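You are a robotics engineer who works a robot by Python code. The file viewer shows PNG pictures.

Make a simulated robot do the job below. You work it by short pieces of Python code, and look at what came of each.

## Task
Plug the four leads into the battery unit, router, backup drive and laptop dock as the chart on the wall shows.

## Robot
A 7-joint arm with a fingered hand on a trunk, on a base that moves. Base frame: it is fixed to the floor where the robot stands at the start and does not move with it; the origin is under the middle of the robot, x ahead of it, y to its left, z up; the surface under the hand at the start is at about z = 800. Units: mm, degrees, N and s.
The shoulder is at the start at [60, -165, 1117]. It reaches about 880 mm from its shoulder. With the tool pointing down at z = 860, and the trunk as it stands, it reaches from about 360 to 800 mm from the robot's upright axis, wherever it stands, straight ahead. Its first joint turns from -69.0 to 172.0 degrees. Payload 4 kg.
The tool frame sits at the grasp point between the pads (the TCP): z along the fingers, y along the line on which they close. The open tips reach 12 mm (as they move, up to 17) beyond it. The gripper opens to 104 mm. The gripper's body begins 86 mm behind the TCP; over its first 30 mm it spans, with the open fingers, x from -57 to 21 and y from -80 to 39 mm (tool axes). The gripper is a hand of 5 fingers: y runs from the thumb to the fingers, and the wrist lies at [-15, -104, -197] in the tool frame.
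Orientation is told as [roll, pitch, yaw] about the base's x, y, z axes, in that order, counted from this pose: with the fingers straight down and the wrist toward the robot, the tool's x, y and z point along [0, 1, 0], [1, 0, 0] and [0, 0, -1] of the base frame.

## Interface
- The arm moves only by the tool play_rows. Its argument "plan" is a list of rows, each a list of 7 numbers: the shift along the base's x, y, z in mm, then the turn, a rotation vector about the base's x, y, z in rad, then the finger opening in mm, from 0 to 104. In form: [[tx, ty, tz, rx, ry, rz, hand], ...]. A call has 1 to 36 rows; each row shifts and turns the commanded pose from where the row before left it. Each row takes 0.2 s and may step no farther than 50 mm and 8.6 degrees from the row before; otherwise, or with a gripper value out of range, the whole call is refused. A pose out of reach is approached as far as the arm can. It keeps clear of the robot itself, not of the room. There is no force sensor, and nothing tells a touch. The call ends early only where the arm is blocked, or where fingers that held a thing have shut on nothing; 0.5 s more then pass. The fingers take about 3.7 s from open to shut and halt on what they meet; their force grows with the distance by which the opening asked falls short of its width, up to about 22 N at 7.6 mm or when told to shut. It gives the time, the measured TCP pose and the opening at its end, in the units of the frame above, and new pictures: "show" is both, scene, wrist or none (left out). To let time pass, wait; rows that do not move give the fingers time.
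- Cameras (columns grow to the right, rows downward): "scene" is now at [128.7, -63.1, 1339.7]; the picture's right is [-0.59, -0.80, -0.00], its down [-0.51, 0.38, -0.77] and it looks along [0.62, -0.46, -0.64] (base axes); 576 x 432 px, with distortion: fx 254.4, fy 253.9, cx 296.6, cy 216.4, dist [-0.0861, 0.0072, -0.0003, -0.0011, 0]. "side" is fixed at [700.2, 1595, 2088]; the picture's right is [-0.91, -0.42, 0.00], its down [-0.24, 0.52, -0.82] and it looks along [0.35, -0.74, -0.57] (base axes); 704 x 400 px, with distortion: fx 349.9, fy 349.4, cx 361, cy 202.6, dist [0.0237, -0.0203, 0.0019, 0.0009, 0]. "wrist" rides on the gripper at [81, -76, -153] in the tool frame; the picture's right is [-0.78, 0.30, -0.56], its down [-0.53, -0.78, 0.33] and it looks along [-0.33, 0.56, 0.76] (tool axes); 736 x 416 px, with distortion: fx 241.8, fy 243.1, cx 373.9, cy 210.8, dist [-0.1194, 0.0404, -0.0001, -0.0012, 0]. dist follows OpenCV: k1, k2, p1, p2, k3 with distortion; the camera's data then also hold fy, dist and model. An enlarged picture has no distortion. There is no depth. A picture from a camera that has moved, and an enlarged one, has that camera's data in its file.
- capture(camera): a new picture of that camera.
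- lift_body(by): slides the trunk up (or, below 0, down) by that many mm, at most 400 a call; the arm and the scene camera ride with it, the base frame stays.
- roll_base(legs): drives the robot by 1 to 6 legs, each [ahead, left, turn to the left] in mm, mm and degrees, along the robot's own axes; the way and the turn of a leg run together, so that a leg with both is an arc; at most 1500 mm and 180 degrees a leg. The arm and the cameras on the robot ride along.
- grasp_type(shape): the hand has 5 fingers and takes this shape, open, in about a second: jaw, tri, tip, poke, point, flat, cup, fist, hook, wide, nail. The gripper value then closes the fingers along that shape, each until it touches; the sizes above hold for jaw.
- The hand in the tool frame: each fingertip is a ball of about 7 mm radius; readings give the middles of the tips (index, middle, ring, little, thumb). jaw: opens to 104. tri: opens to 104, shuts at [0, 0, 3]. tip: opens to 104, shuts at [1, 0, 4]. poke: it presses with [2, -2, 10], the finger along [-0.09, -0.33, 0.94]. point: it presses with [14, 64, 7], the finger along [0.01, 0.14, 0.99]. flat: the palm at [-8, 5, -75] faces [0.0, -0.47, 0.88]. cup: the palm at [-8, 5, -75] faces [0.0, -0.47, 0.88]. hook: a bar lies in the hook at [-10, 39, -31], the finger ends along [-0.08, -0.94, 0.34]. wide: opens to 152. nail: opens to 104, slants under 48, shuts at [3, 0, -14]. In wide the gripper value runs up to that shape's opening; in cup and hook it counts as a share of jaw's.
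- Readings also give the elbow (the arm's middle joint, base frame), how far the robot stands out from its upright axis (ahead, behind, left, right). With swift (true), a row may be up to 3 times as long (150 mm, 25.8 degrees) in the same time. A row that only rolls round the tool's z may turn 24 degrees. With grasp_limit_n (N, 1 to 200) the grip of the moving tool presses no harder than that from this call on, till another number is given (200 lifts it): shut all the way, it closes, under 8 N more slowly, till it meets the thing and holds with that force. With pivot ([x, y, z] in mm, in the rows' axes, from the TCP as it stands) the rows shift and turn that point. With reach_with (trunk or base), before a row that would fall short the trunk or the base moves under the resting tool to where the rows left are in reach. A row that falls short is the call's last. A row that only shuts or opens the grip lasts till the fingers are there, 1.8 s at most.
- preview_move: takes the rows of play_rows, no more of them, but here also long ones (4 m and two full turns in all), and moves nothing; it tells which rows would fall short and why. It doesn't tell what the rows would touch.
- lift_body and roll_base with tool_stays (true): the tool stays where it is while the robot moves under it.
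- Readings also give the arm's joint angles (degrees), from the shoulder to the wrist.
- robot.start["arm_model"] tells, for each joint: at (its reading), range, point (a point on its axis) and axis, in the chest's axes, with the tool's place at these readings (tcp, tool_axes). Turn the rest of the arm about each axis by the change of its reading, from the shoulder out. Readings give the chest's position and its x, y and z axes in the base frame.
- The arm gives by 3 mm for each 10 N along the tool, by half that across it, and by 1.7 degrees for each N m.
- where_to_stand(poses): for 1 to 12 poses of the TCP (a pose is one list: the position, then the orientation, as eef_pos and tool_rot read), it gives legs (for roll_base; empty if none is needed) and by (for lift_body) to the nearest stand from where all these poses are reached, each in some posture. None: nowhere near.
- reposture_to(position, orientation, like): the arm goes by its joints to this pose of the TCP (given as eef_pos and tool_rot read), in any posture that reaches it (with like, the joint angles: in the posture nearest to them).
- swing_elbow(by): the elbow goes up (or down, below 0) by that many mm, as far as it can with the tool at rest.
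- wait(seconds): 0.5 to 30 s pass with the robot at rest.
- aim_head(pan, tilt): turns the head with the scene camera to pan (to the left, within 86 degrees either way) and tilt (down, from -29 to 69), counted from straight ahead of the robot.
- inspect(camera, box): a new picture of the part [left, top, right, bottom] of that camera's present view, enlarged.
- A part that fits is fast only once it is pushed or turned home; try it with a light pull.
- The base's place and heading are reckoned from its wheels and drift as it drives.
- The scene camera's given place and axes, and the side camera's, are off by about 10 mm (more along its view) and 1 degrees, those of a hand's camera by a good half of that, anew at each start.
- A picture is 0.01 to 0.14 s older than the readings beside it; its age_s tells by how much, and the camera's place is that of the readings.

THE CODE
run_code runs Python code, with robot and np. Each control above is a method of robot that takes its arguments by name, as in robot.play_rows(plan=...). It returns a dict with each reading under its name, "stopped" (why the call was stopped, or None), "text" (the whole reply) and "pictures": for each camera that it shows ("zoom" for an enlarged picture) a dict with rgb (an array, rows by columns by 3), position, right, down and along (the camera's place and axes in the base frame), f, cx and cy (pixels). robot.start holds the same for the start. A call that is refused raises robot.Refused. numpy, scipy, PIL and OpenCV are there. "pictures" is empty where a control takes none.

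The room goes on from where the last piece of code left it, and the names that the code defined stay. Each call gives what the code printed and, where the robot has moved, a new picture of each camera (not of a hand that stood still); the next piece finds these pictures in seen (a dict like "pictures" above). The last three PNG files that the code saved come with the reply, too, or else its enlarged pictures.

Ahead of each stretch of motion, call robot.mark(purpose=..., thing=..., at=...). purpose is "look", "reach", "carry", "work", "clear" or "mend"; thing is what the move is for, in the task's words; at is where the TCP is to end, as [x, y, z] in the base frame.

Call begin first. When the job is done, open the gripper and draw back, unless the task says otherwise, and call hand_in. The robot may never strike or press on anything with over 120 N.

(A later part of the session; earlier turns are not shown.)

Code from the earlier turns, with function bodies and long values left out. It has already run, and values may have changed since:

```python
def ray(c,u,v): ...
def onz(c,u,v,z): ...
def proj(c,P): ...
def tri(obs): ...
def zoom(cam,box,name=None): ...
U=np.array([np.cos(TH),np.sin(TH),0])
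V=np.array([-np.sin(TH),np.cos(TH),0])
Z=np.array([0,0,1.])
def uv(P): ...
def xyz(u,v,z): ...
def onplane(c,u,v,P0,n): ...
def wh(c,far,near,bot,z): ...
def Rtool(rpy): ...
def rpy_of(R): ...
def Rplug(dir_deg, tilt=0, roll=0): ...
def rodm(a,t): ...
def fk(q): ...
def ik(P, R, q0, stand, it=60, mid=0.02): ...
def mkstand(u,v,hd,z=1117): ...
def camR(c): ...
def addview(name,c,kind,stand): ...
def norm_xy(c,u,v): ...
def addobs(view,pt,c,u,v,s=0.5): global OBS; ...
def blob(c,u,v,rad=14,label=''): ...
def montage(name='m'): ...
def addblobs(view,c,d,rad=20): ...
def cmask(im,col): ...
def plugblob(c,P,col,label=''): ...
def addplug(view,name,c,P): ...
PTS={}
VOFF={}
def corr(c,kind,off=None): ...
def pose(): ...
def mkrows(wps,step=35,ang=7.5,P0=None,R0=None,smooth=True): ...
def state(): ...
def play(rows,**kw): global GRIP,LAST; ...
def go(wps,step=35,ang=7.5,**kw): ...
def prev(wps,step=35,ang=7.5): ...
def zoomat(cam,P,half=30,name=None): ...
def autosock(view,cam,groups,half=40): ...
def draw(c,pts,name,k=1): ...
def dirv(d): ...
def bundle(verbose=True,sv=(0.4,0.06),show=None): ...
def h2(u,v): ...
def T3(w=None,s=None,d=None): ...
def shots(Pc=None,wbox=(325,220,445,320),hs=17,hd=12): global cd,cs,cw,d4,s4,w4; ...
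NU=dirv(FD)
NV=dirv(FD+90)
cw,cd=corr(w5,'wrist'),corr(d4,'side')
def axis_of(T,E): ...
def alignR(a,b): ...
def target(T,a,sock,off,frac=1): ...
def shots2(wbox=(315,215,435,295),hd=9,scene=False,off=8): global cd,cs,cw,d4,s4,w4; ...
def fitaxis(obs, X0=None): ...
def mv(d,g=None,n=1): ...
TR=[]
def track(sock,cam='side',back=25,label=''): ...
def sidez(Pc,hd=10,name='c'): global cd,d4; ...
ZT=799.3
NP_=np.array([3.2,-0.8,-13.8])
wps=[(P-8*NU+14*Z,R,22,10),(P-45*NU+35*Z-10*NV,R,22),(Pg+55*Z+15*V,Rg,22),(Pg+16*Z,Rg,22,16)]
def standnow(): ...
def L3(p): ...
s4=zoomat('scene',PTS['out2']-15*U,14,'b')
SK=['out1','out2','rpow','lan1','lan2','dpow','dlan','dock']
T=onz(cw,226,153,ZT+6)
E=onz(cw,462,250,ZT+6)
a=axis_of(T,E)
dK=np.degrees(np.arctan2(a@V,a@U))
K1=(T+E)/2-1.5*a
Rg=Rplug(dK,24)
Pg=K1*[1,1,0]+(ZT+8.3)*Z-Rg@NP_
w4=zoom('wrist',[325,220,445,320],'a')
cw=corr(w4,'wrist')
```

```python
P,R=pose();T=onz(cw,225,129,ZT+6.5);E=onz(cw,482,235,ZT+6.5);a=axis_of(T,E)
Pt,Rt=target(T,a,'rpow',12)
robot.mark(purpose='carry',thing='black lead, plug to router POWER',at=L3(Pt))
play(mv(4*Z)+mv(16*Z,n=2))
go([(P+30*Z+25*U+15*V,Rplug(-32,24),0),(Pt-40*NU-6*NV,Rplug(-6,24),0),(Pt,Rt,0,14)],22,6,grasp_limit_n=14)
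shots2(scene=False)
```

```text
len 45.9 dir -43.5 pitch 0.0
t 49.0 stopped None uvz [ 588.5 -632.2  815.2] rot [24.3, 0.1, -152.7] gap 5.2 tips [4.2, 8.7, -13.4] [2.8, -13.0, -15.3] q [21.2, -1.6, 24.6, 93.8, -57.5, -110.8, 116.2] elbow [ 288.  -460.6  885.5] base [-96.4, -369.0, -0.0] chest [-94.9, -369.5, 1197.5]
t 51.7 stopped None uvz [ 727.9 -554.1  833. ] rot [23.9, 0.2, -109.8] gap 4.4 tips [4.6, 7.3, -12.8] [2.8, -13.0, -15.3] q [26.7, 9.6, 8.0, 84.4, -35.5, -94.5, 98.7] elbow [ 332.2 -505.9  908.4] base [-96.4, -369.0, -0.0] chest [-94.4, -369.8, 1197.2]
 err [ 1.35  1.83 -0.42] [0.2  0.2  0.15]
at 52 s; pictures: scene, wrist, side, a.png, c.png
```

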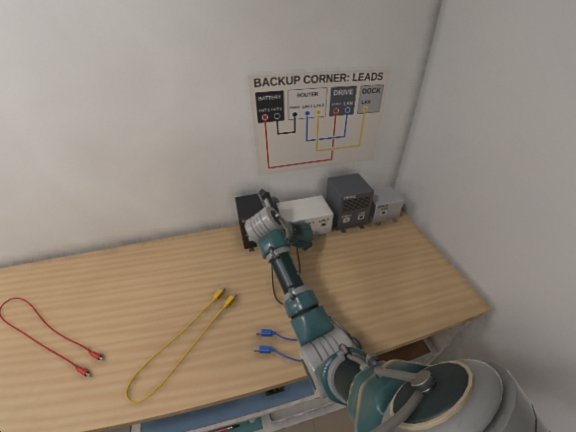

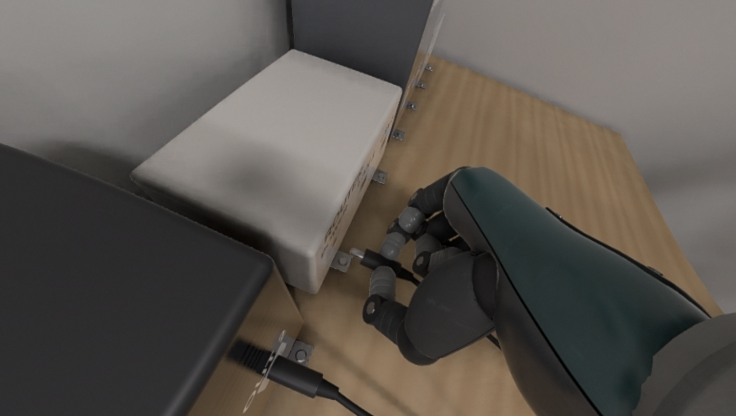

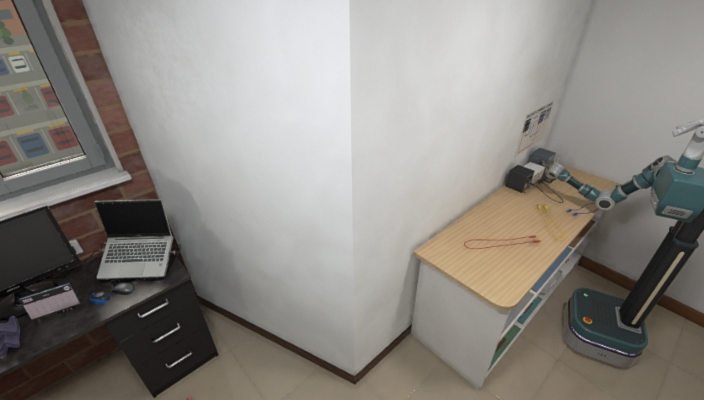

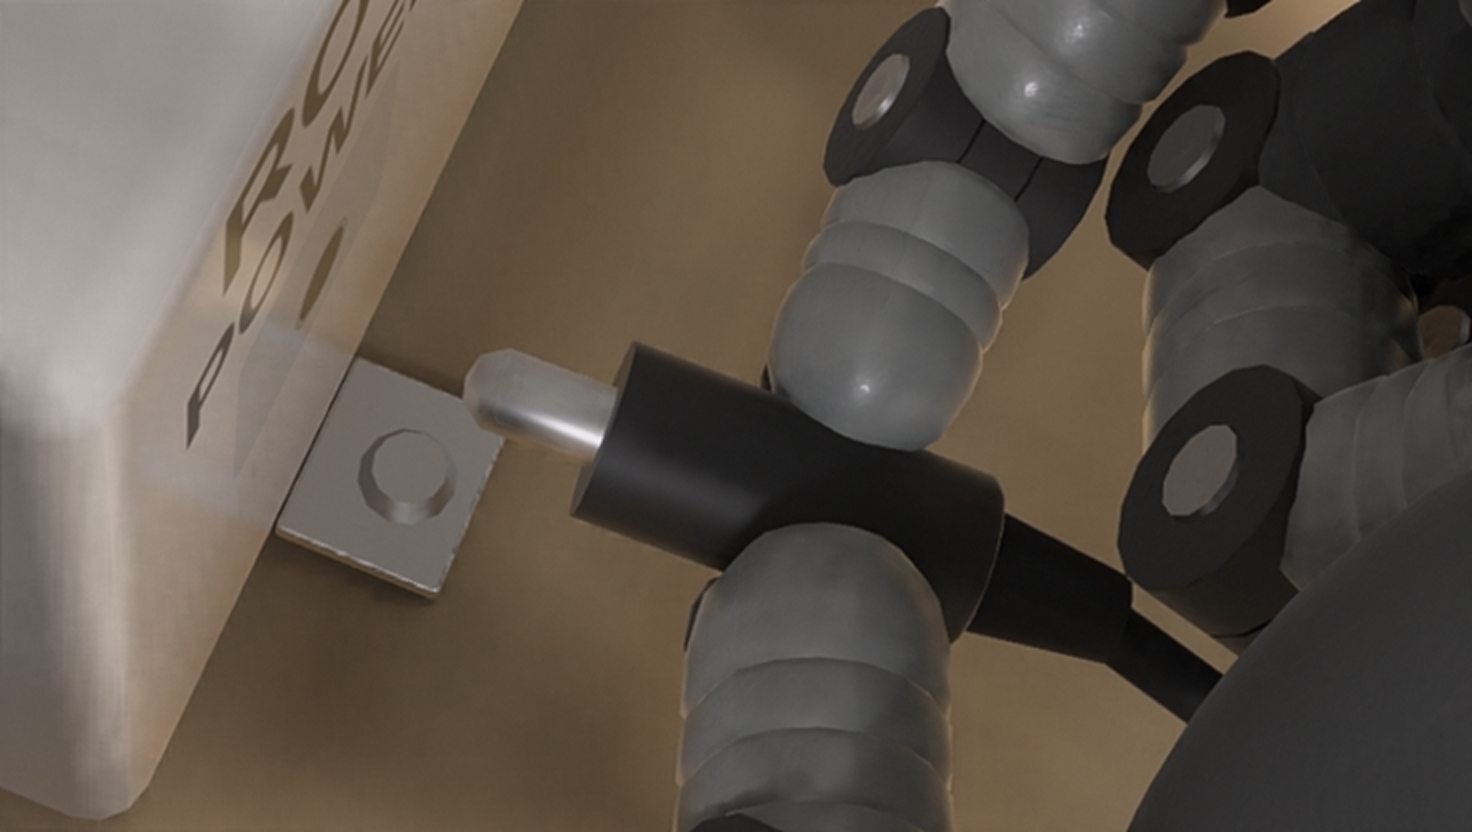

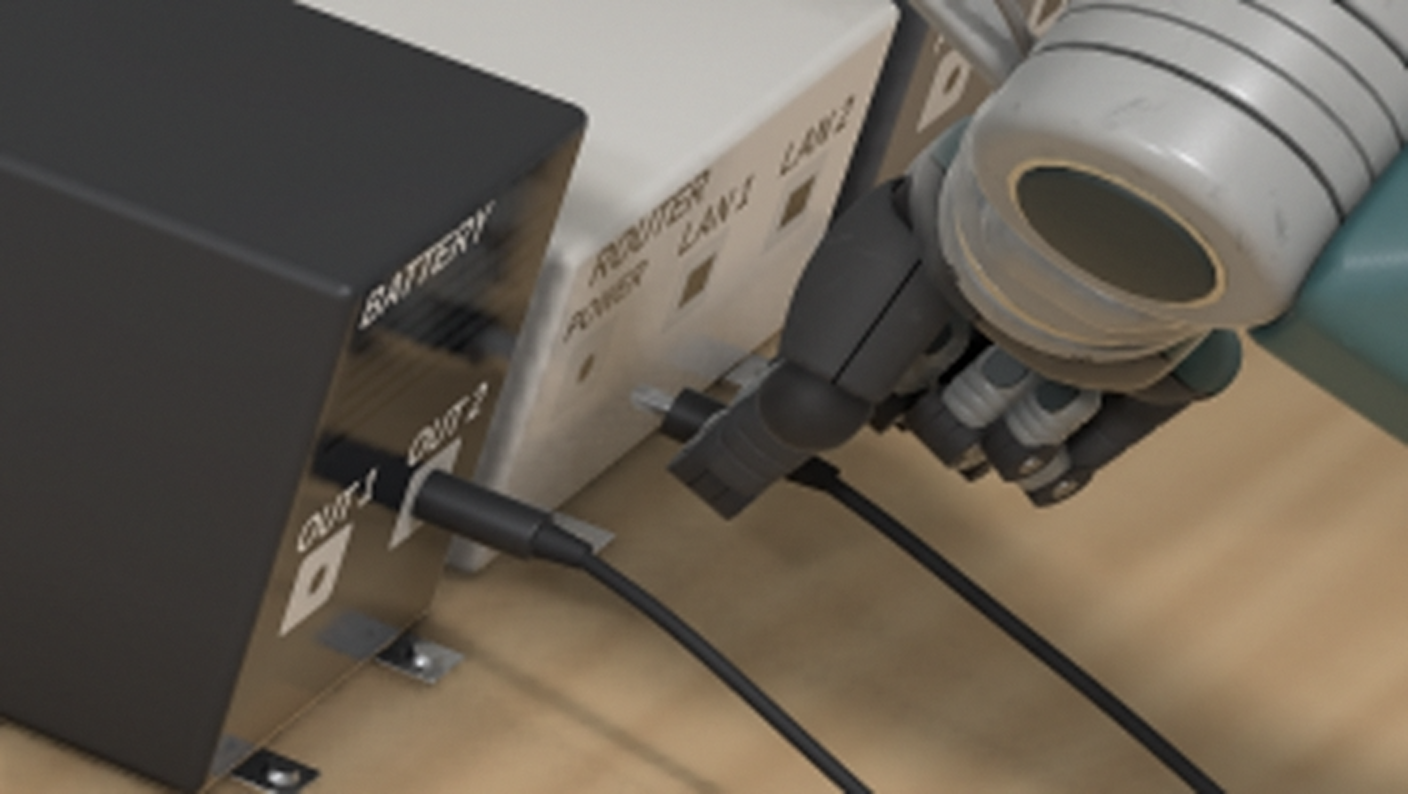

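```python
Sx,e=T3(h2(322,272),None,h2(586,368));print('socket',uv(Sx),e,uv(PTS['rpow']))
T,a=fitaxis([(cw,0,468,382,3),(cw,9,604,429,3),(cw,45.2,1119,622,4),(cd,45.2,833,481,2),(cd,0,632,397,3),(cd,9,673,412,3)])
print('to socket',uv(Sx-T))
zz=zoom('wrist',[235,325,365,412],'b')
```

```text
socket [ 762.7 -554.2  845.3] [0.6, 0.6] [ 762.3 -554.3  845.3]
tip [ 751.3 -551.4  844.1] dir,pitch [3.2 3.7] sd [0.1 0.4 0.7 0.7 1.1] res [ 2.3  0.1  0.1  0.5 -0.7 -0.4 -1.4 -1.1 -1.7 -0.5 -2.  -0. ] in tool [25.9 -2.3 -0.6]
to socket [11.4 -2.8  1.2]
at 53 s; pictures: b.png
```

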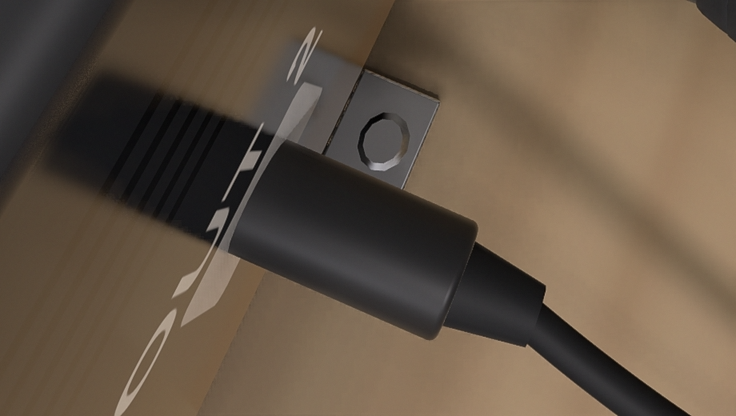

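```python
Pt,Rt=target(T,a,'rpow',2,0.85)
robot.mark(purpose='work',thing='black plug into router POWER',at=L3(Pt+14*NU))
go([(Pt,Rt,0)],step=5)
shots2()
```

```text
t 54.2 stopped None uvz [ 736.4 -556.6  835.6] rot [21.0, -0.1, -113.2] gap 3.6 tips [7.0, 8.6, -12.8] [2.8, -13.4, -15.2] q [30.9, 9.5, 8.2, 78.9, -37.0, -97.2, 99.4] elbow [ 350.9 -497.1  917.9] base [-96.4, -369.0, -0.0] chest [-93.6, -369.3, 1197.8]
 err [ 0.13 -1.03  0.04] [-0.3  -0.24 -0.2 ]
at 54 s; pictures: scene, wrist, side, a.png, c.png
```

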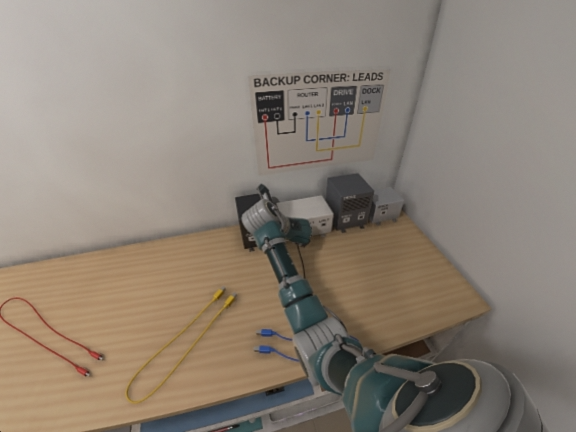

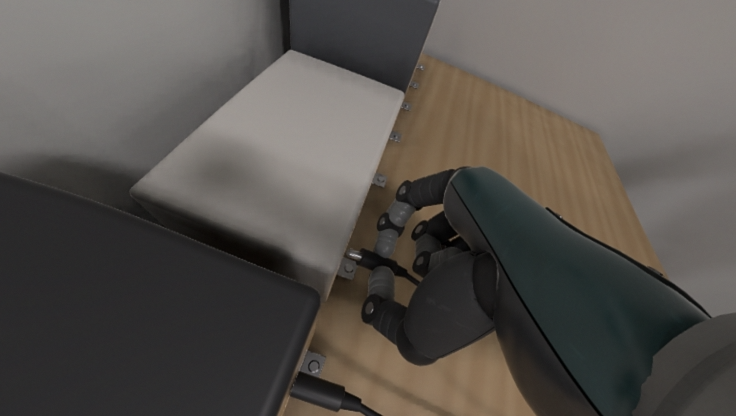

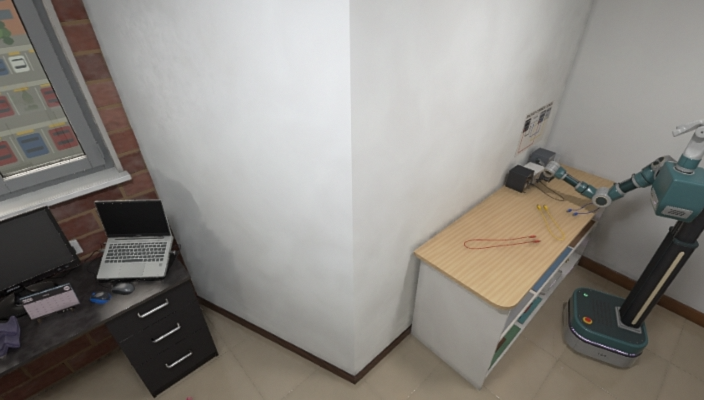

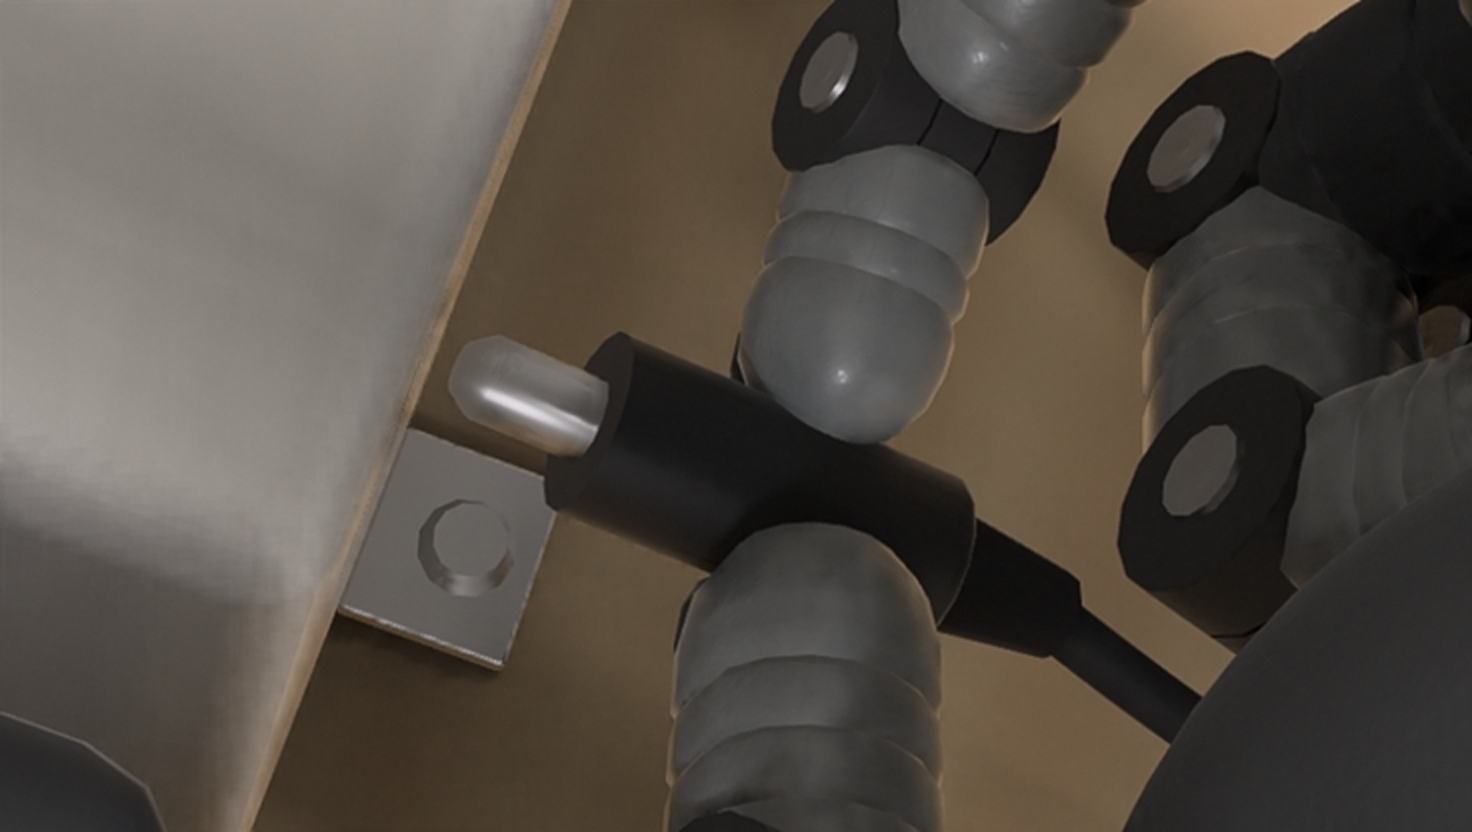

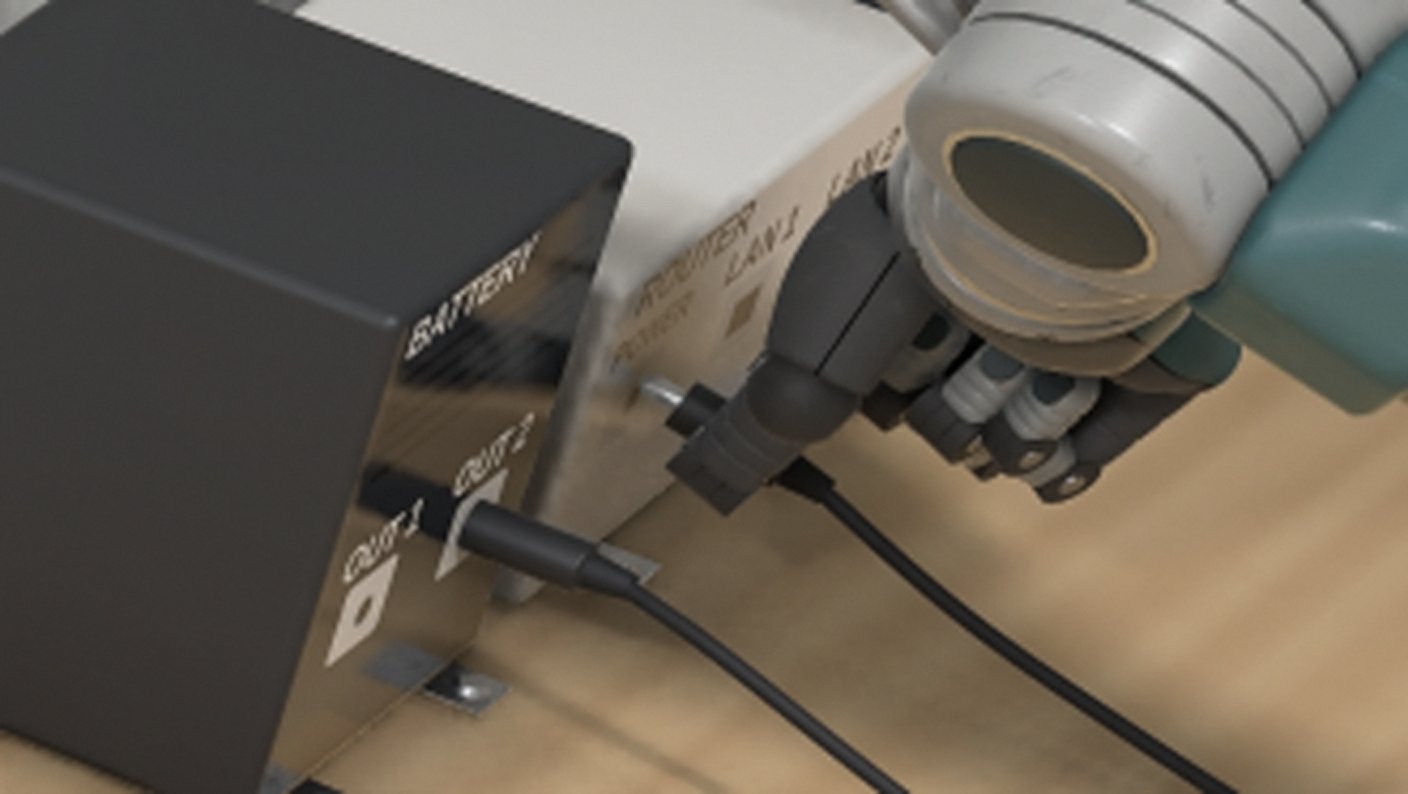

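```python
T,a=fitaxis([(cw,0,457,371,3),(cw,9,588,421,3),(cw,45.2,1062,619,4),(cd,45.2,826,492,2),(cd,0,642,385,3),(cd,9,683,405,3)])
print('to socket',uv(PTS['rpow']-T))
w5=zoom('wrist',(315,215,435,295));print(np.abs(w5['rgb'].astype(int)-w4['rgb']).mean())
```

```text
tip [ 761.2 -554.5  849.6] dir,pitch [ 2.5 12.5] sd [0.1 0.3 0.6 0.6 0.9] res [ 0.8 -0.4 -0.8  0.5 -0.8  0.2  2.1  0.   0.  -0.5 -1.3 -0. ] in tool [28.  -3.2 -4.2]
to socket [ 1.1  0.2 -4.3]
6.553844847408027
at 54 s; pictures: 193_zoom.png
```

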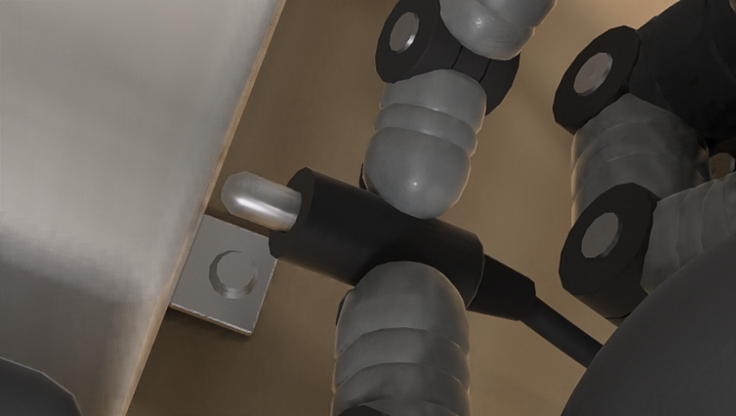

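```python
Pt,Rt=target(T,a,'rpow',2,0.85)
go([(Pt,Rt,0)],step=4,ang=4)
shots2()
```

```text
t 55.7 stopped None uvz [ 733.4 -556.2  837.3] rot [10.0, -0.8, -115.7] gap 4.2 tips [5.2, 7.8, -13.3] [4.6, -13.1, -14.5] q [38.2, 9.9, 8.2, 69.3, -37.9, -104.8, 95.3] elbow [ 383.3 -488.5  945.7] base [-96.4, -369.0, -0.0] chest [-93.3, -369.3, 1197.8]
 err [ 0.14 -0.91  1.14] [-0.08  0.37  0.05]
at 56 s; pictures: scene, wrist, side, a.png, c.png
```

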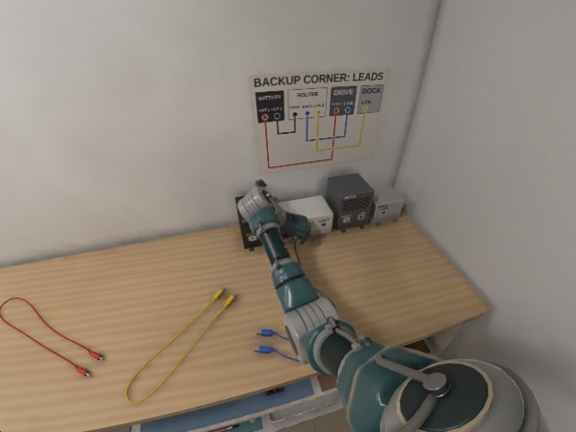

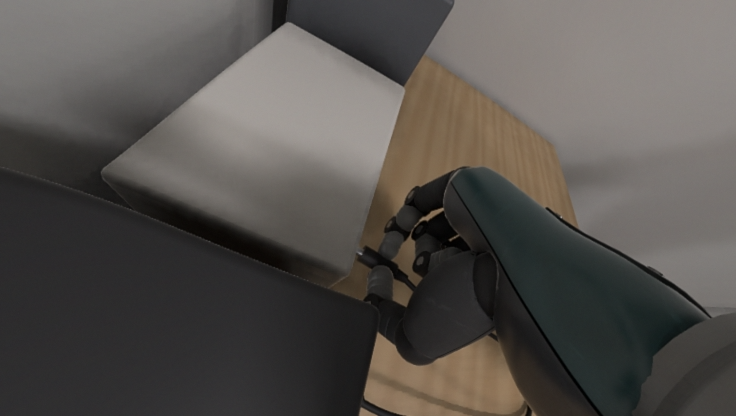

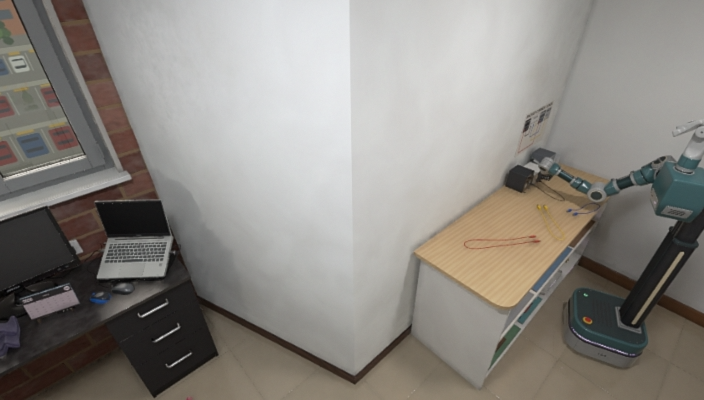

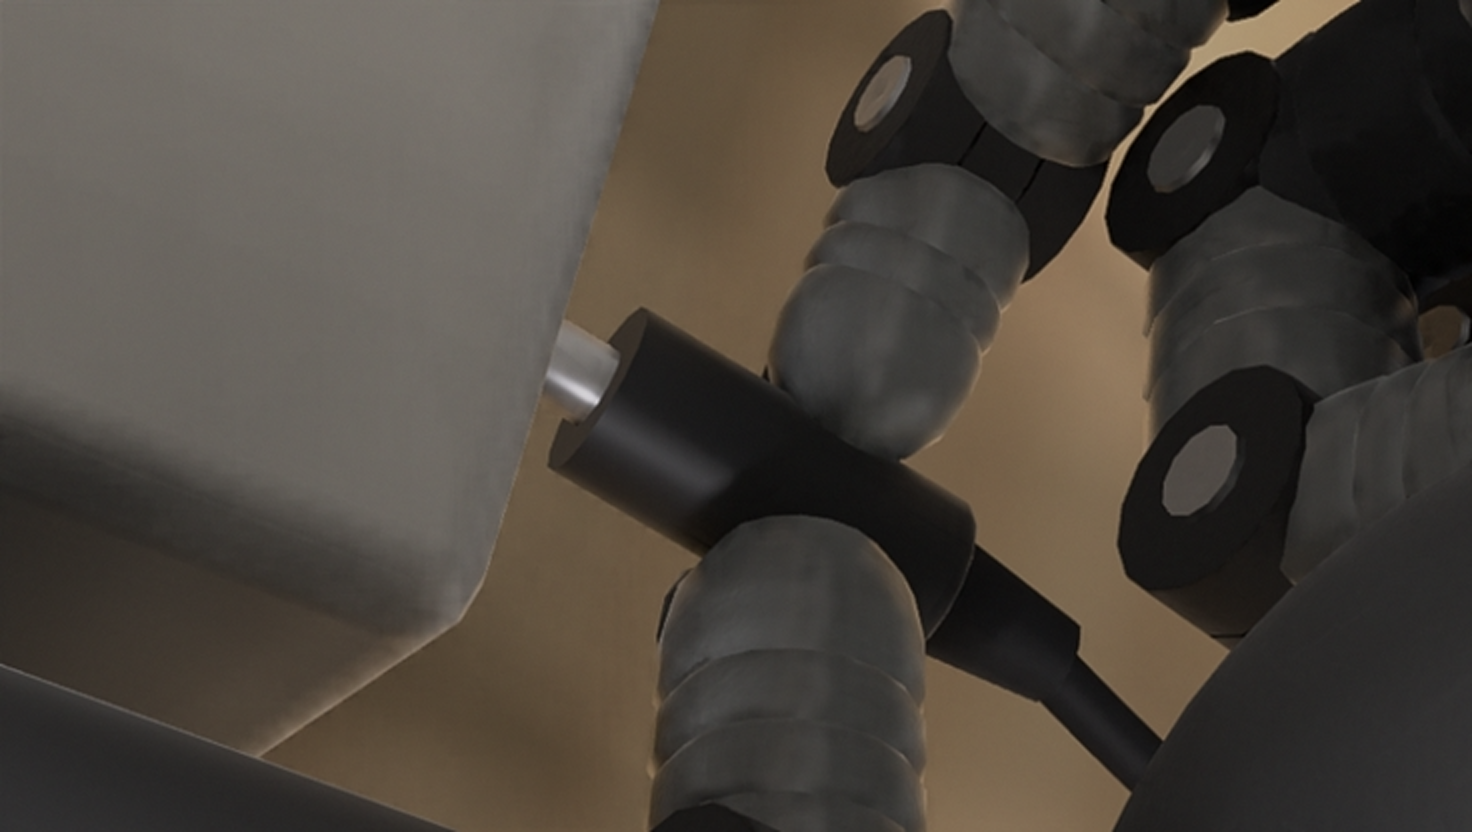

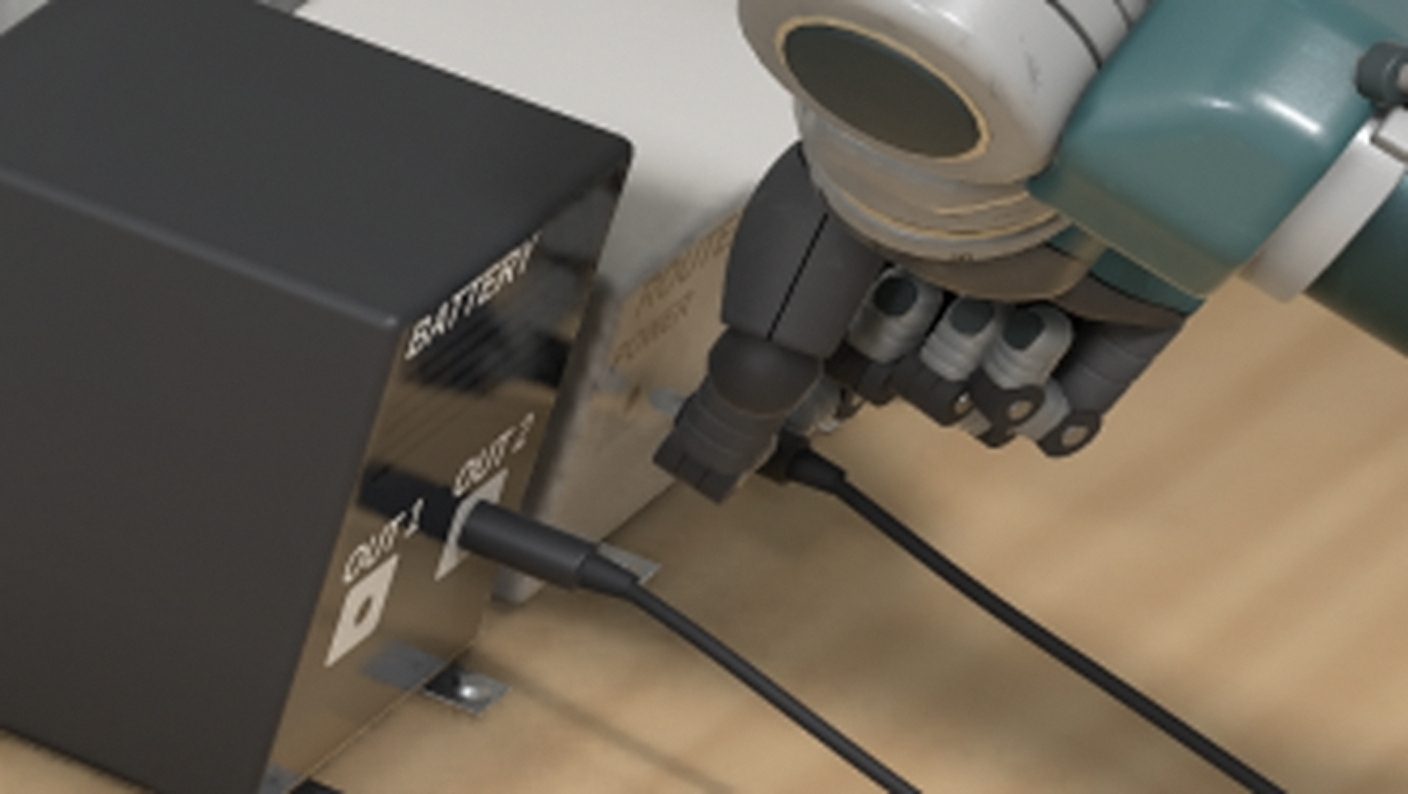

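```python
T,a=fitaxis([(cw,9,597,388,3),(cw,45.2,1059,662,4),(cd,45.2,838,483,2),(cd,0,650,397,3)])
print('to socket',uv(PTS['rpow']-T))
def wz(name='a'):
    global w4,cw
    w4=zoom('wrist',(315,215,435,295));cw=corr(w4,'wrist');draw(w4,[],name,2)
wz()
```

```text
tip [ 759.  -558.   845.5] dir,pitch [-9.6 -0.8] sd [0.3 0.4 0.8 0.8 1.1] res [-0.1  0.3 -0.8  0.   0.6 -0.7  1.1  0. ] in tool [26.7 -0.3 -3.6]
to socket [ 3.3  3.6 -0.2]
at 56 s; pictures: a.png
```

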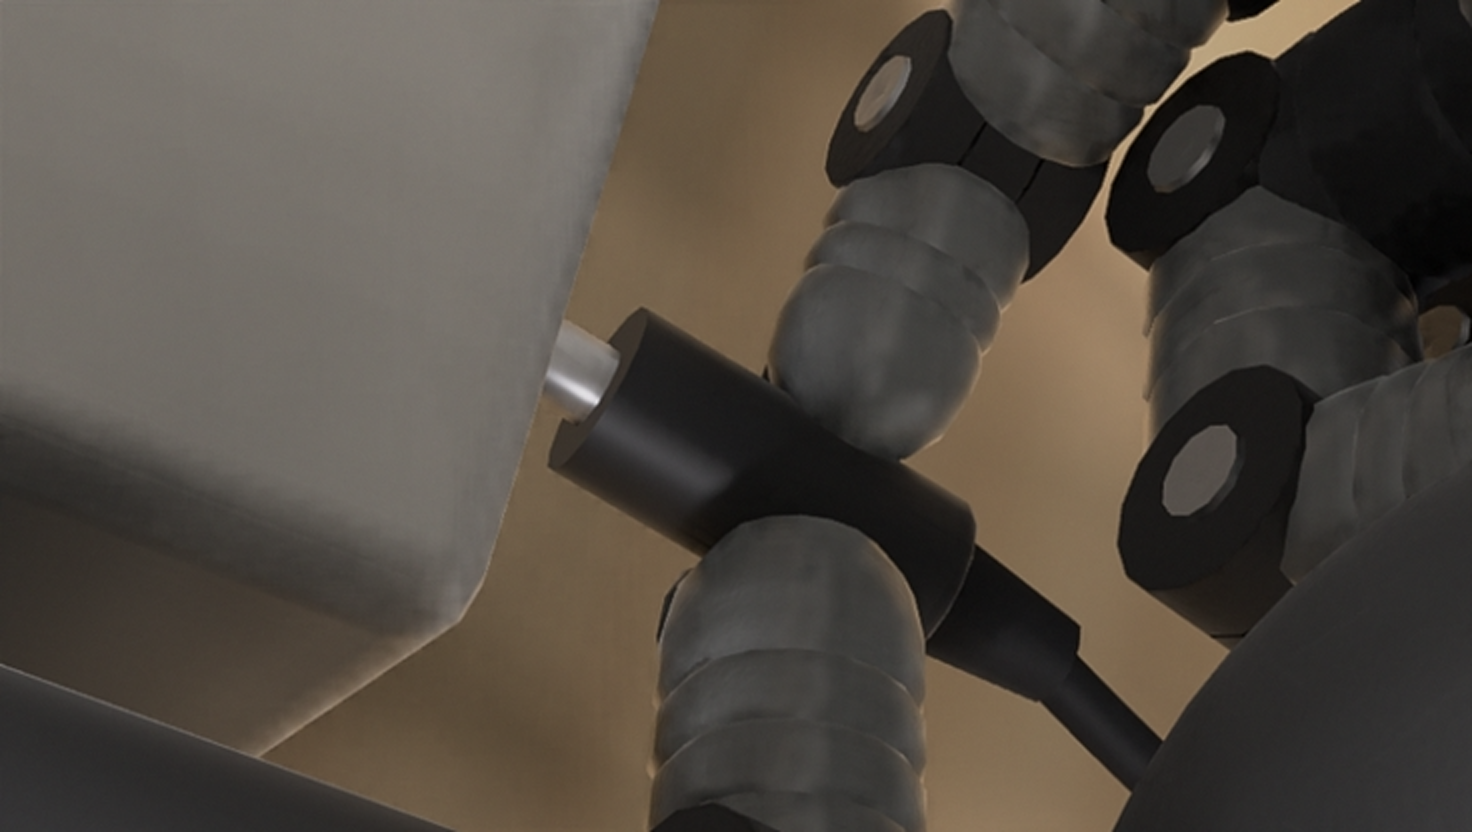

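```python
Pt,Rt=target(T,a,'rpow',0.7,0.75)
go([(Pt-1.0*NU,Rt,0),(Pt,Rt,0,1.5)],step=4,ang=5)
shots2()
```

```text
t 56.8 stopped None uvz [ 735.7 -554.   835.9] rot [10.7, -0.4, -108.7] gap 3.6 tips [4.4, 7.7, -12.0] [4.6, -12.3, -13.9] q [35.7, 10.7, 7.8, 73.1, -35.2, -101.7, 90.0] elbow [ 373.  -498.6  937.6] base [-96.4, -369.0, -0.0] chest [-93.4, -369.4, 1197.8]
 err [-0.37  1.51 -0.92] [ 0.39 -0.07  0.24]
at 57 s; pictures: scene, wrist, side, a.png, c.png
```

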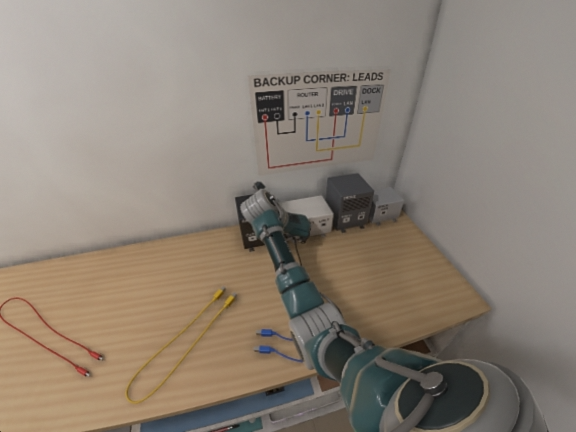

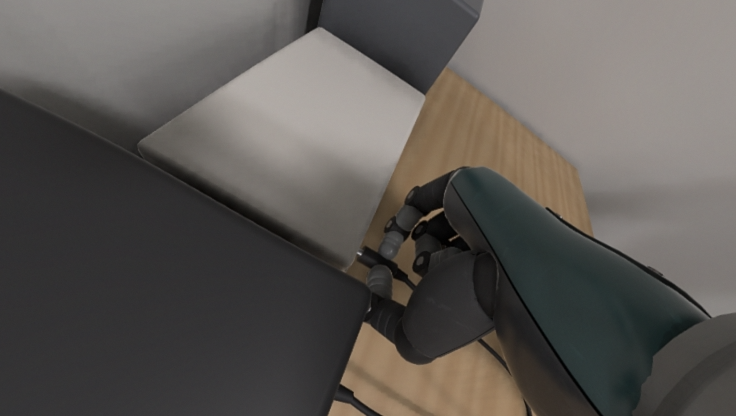

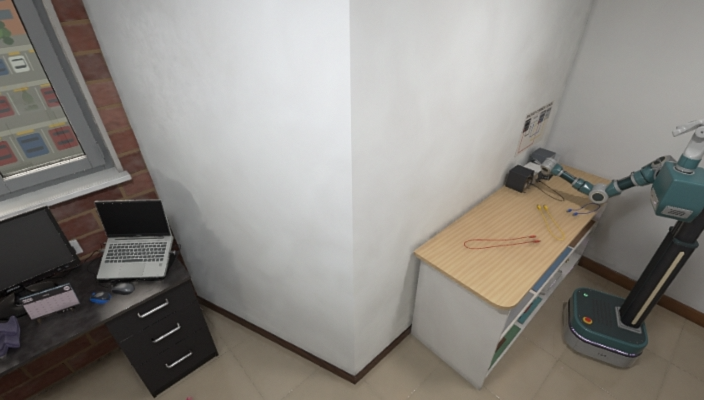

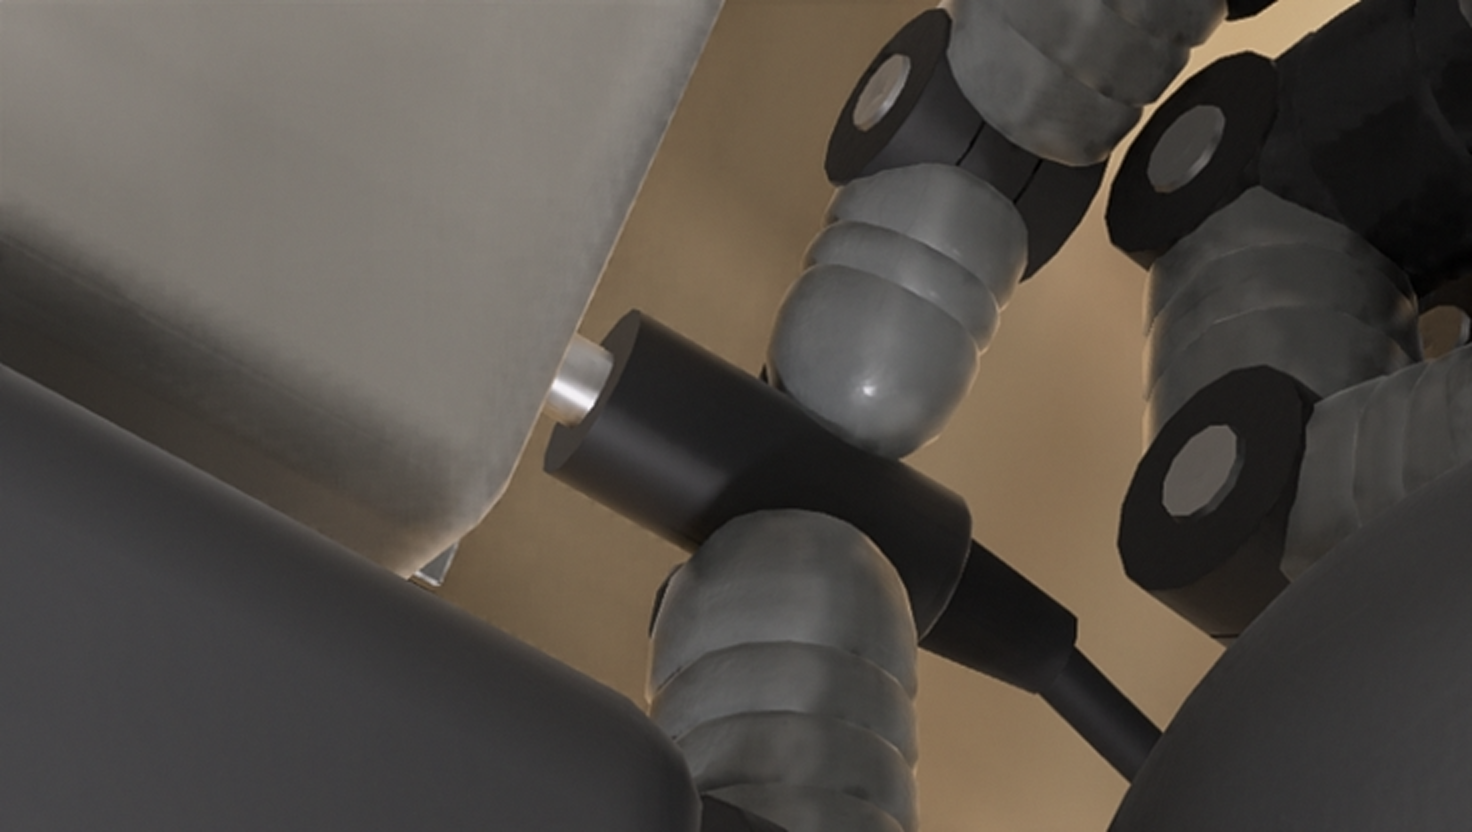

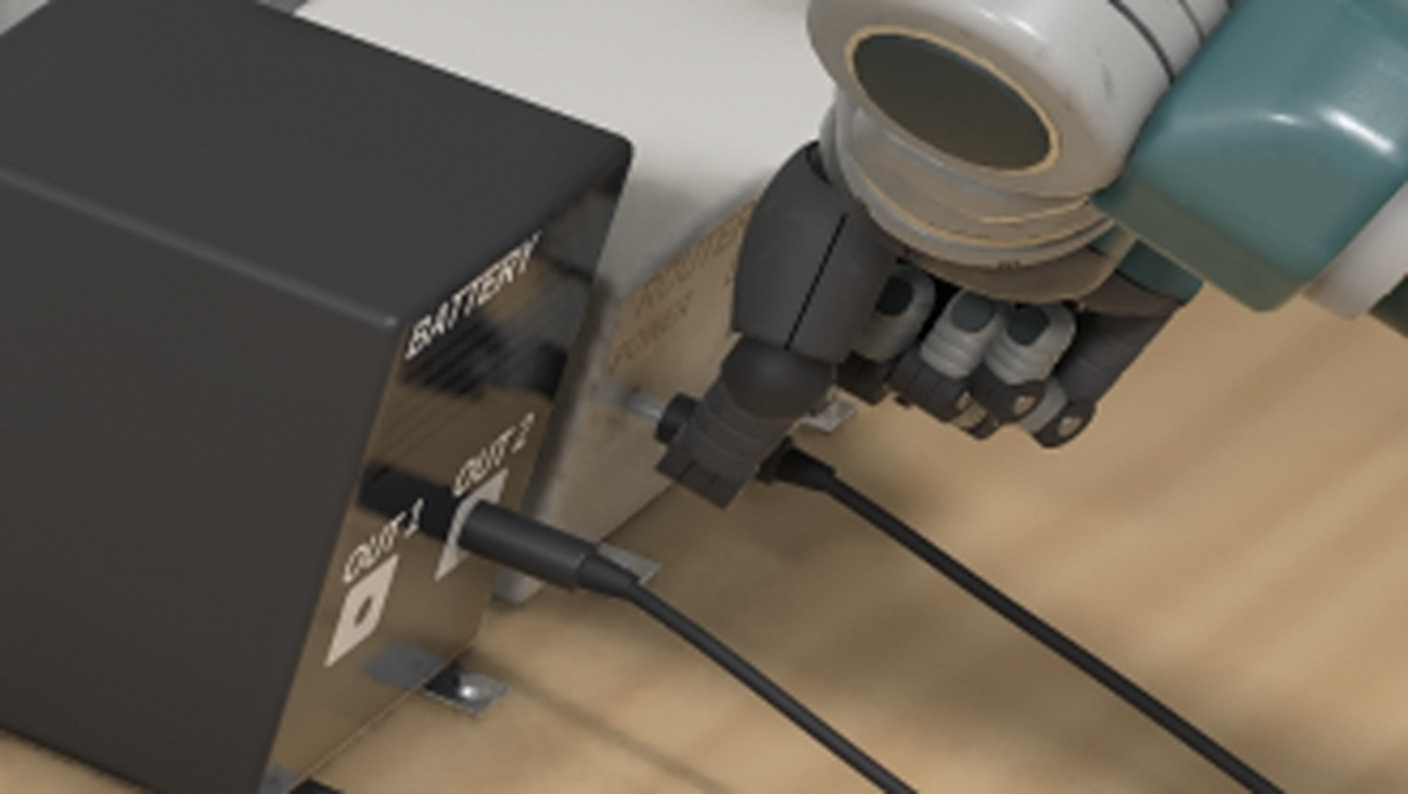

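```python
T,a=fitaxis([(cw,9,592,390,3),(cw,45.2,1056,655,4),(cd,45.2,829,481,2),(cd,0,632,401,3),(cd,9,672,418,3)])
e=PTS['rpow']-T;print('to socket',uv(e));lat=e-(e@NU)*NU
TR.clear()
if np.linalg.norm(lat)<3.5:
    play(mv(0.85*lat)+mv(0.5*NU)+mv(1.5*NU)+mv(4*NU,n=2));track('rpow');wz()
```

```text
tip [ 762.4 -552.3  845. ] dir,pitch [-0.9  0.8] sd [0.2 0.4 0.7 0.7 1. ] res [ 1.4 -0.1  0.8 -0.2 -1.3  0.5 -1.8  0.5 -2.   0.1] in tool [28.  -0.7 -4. ]
to socket [-0.1 -2.   0.3]
t 58.3 stopped None uvz [ 741.2 -556.   836.8] rot [10.7, -0.4, -108.9] gap 4.7 tips [4.4, 9.4, -13.0] [3.3, -11.6, -15.4] q [36.6, 11.0, 7.9, 71.5, -35.2, -101.0, 90.2] elbow [ 378.7 -497.6  944.5] base [-96.5, -368.9, -0.0] chest [-94.0, -369.7, 1196.9]
at 58 s; pictures: scene, wrist, side, t.png, a.png
```

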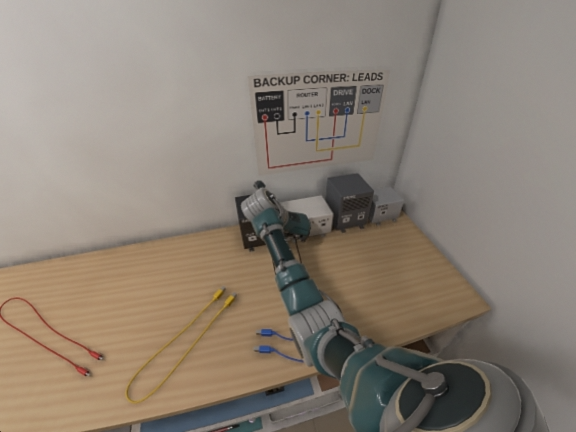

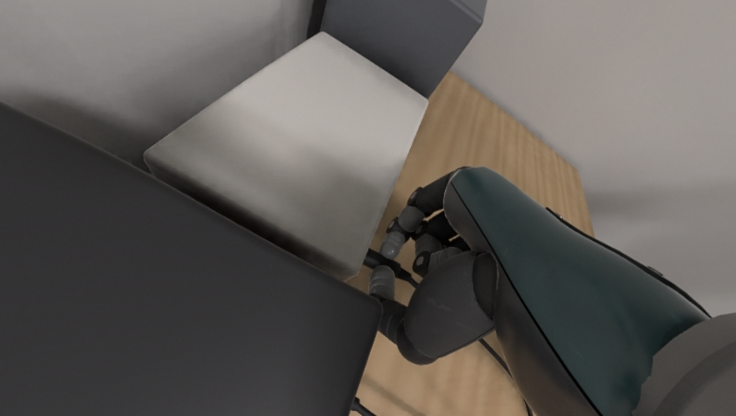

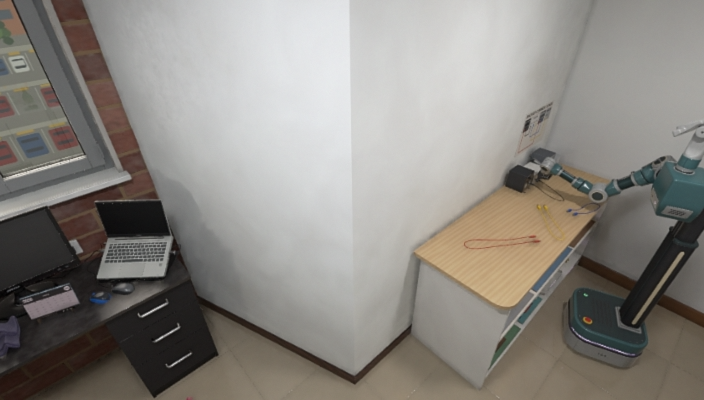

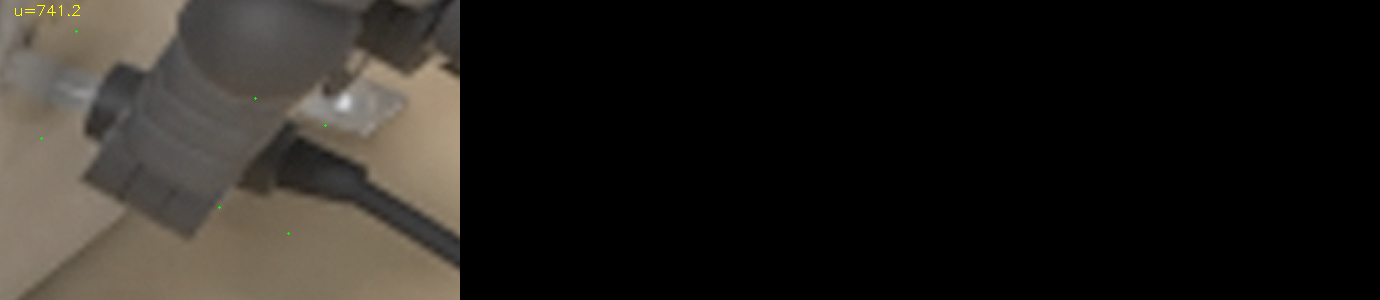

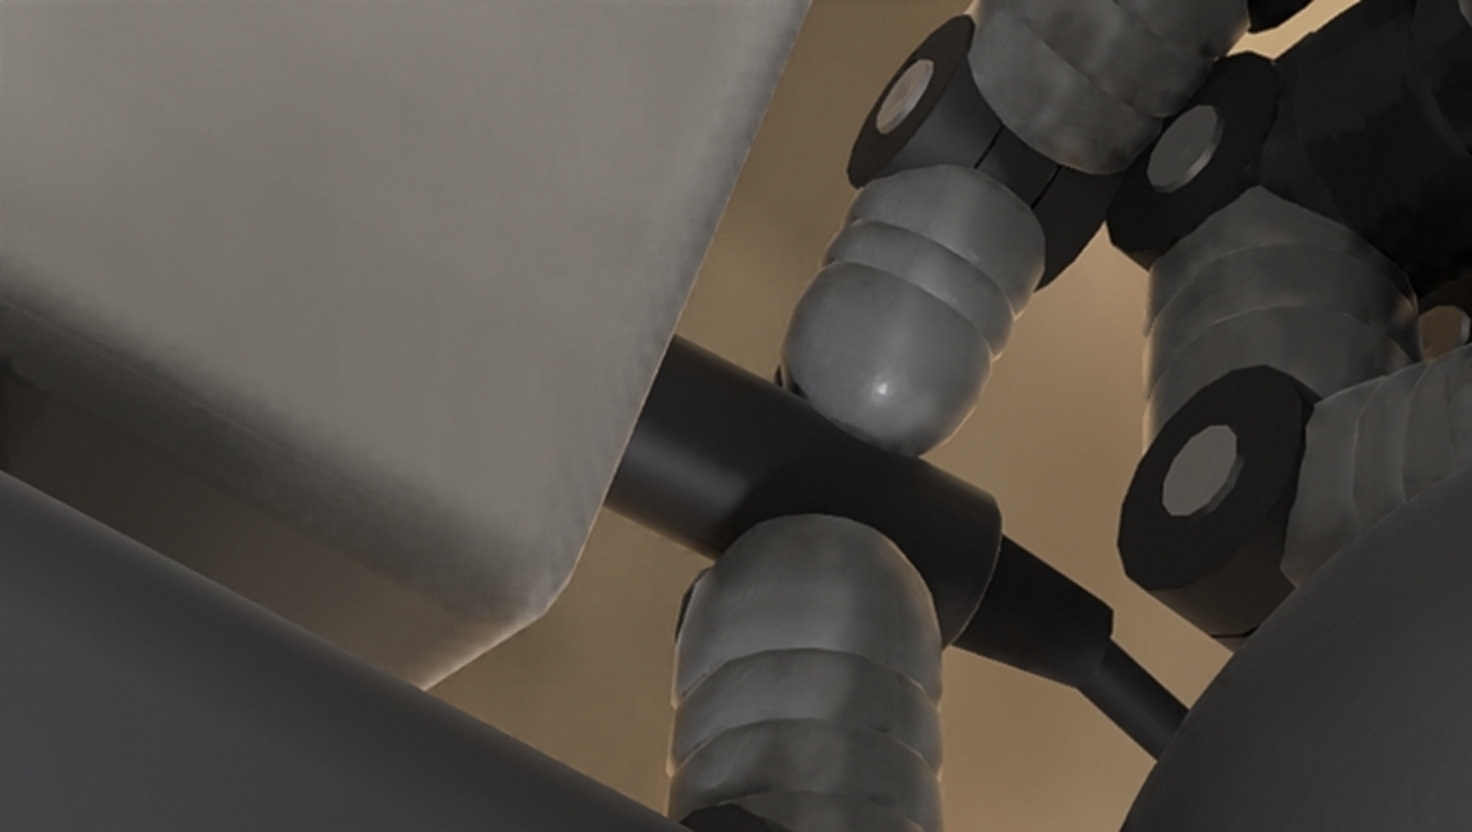

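```python
play(mv(6*NU,n=3));track('rpow');wz()
```

```text
t 59.5 stopped None uvz [ 745.3 -555.6  834.8] rot [10.6, -0.4, -108.9] gap 4.8 tips [4.4, 9.4, -13.0] [2.1, -12.2, -15.5] q [37.6, 11.1, 7.9, 69.5, -35.1, -100.2, 90.6] elbow [ 382.1 -497.8  946.3] base [-96.5, -368.9, -0.0] chest [-95.5, -370.6, 1197.4]
at 59 s; pictures: scene, wrist, side, t.png, a.png
```

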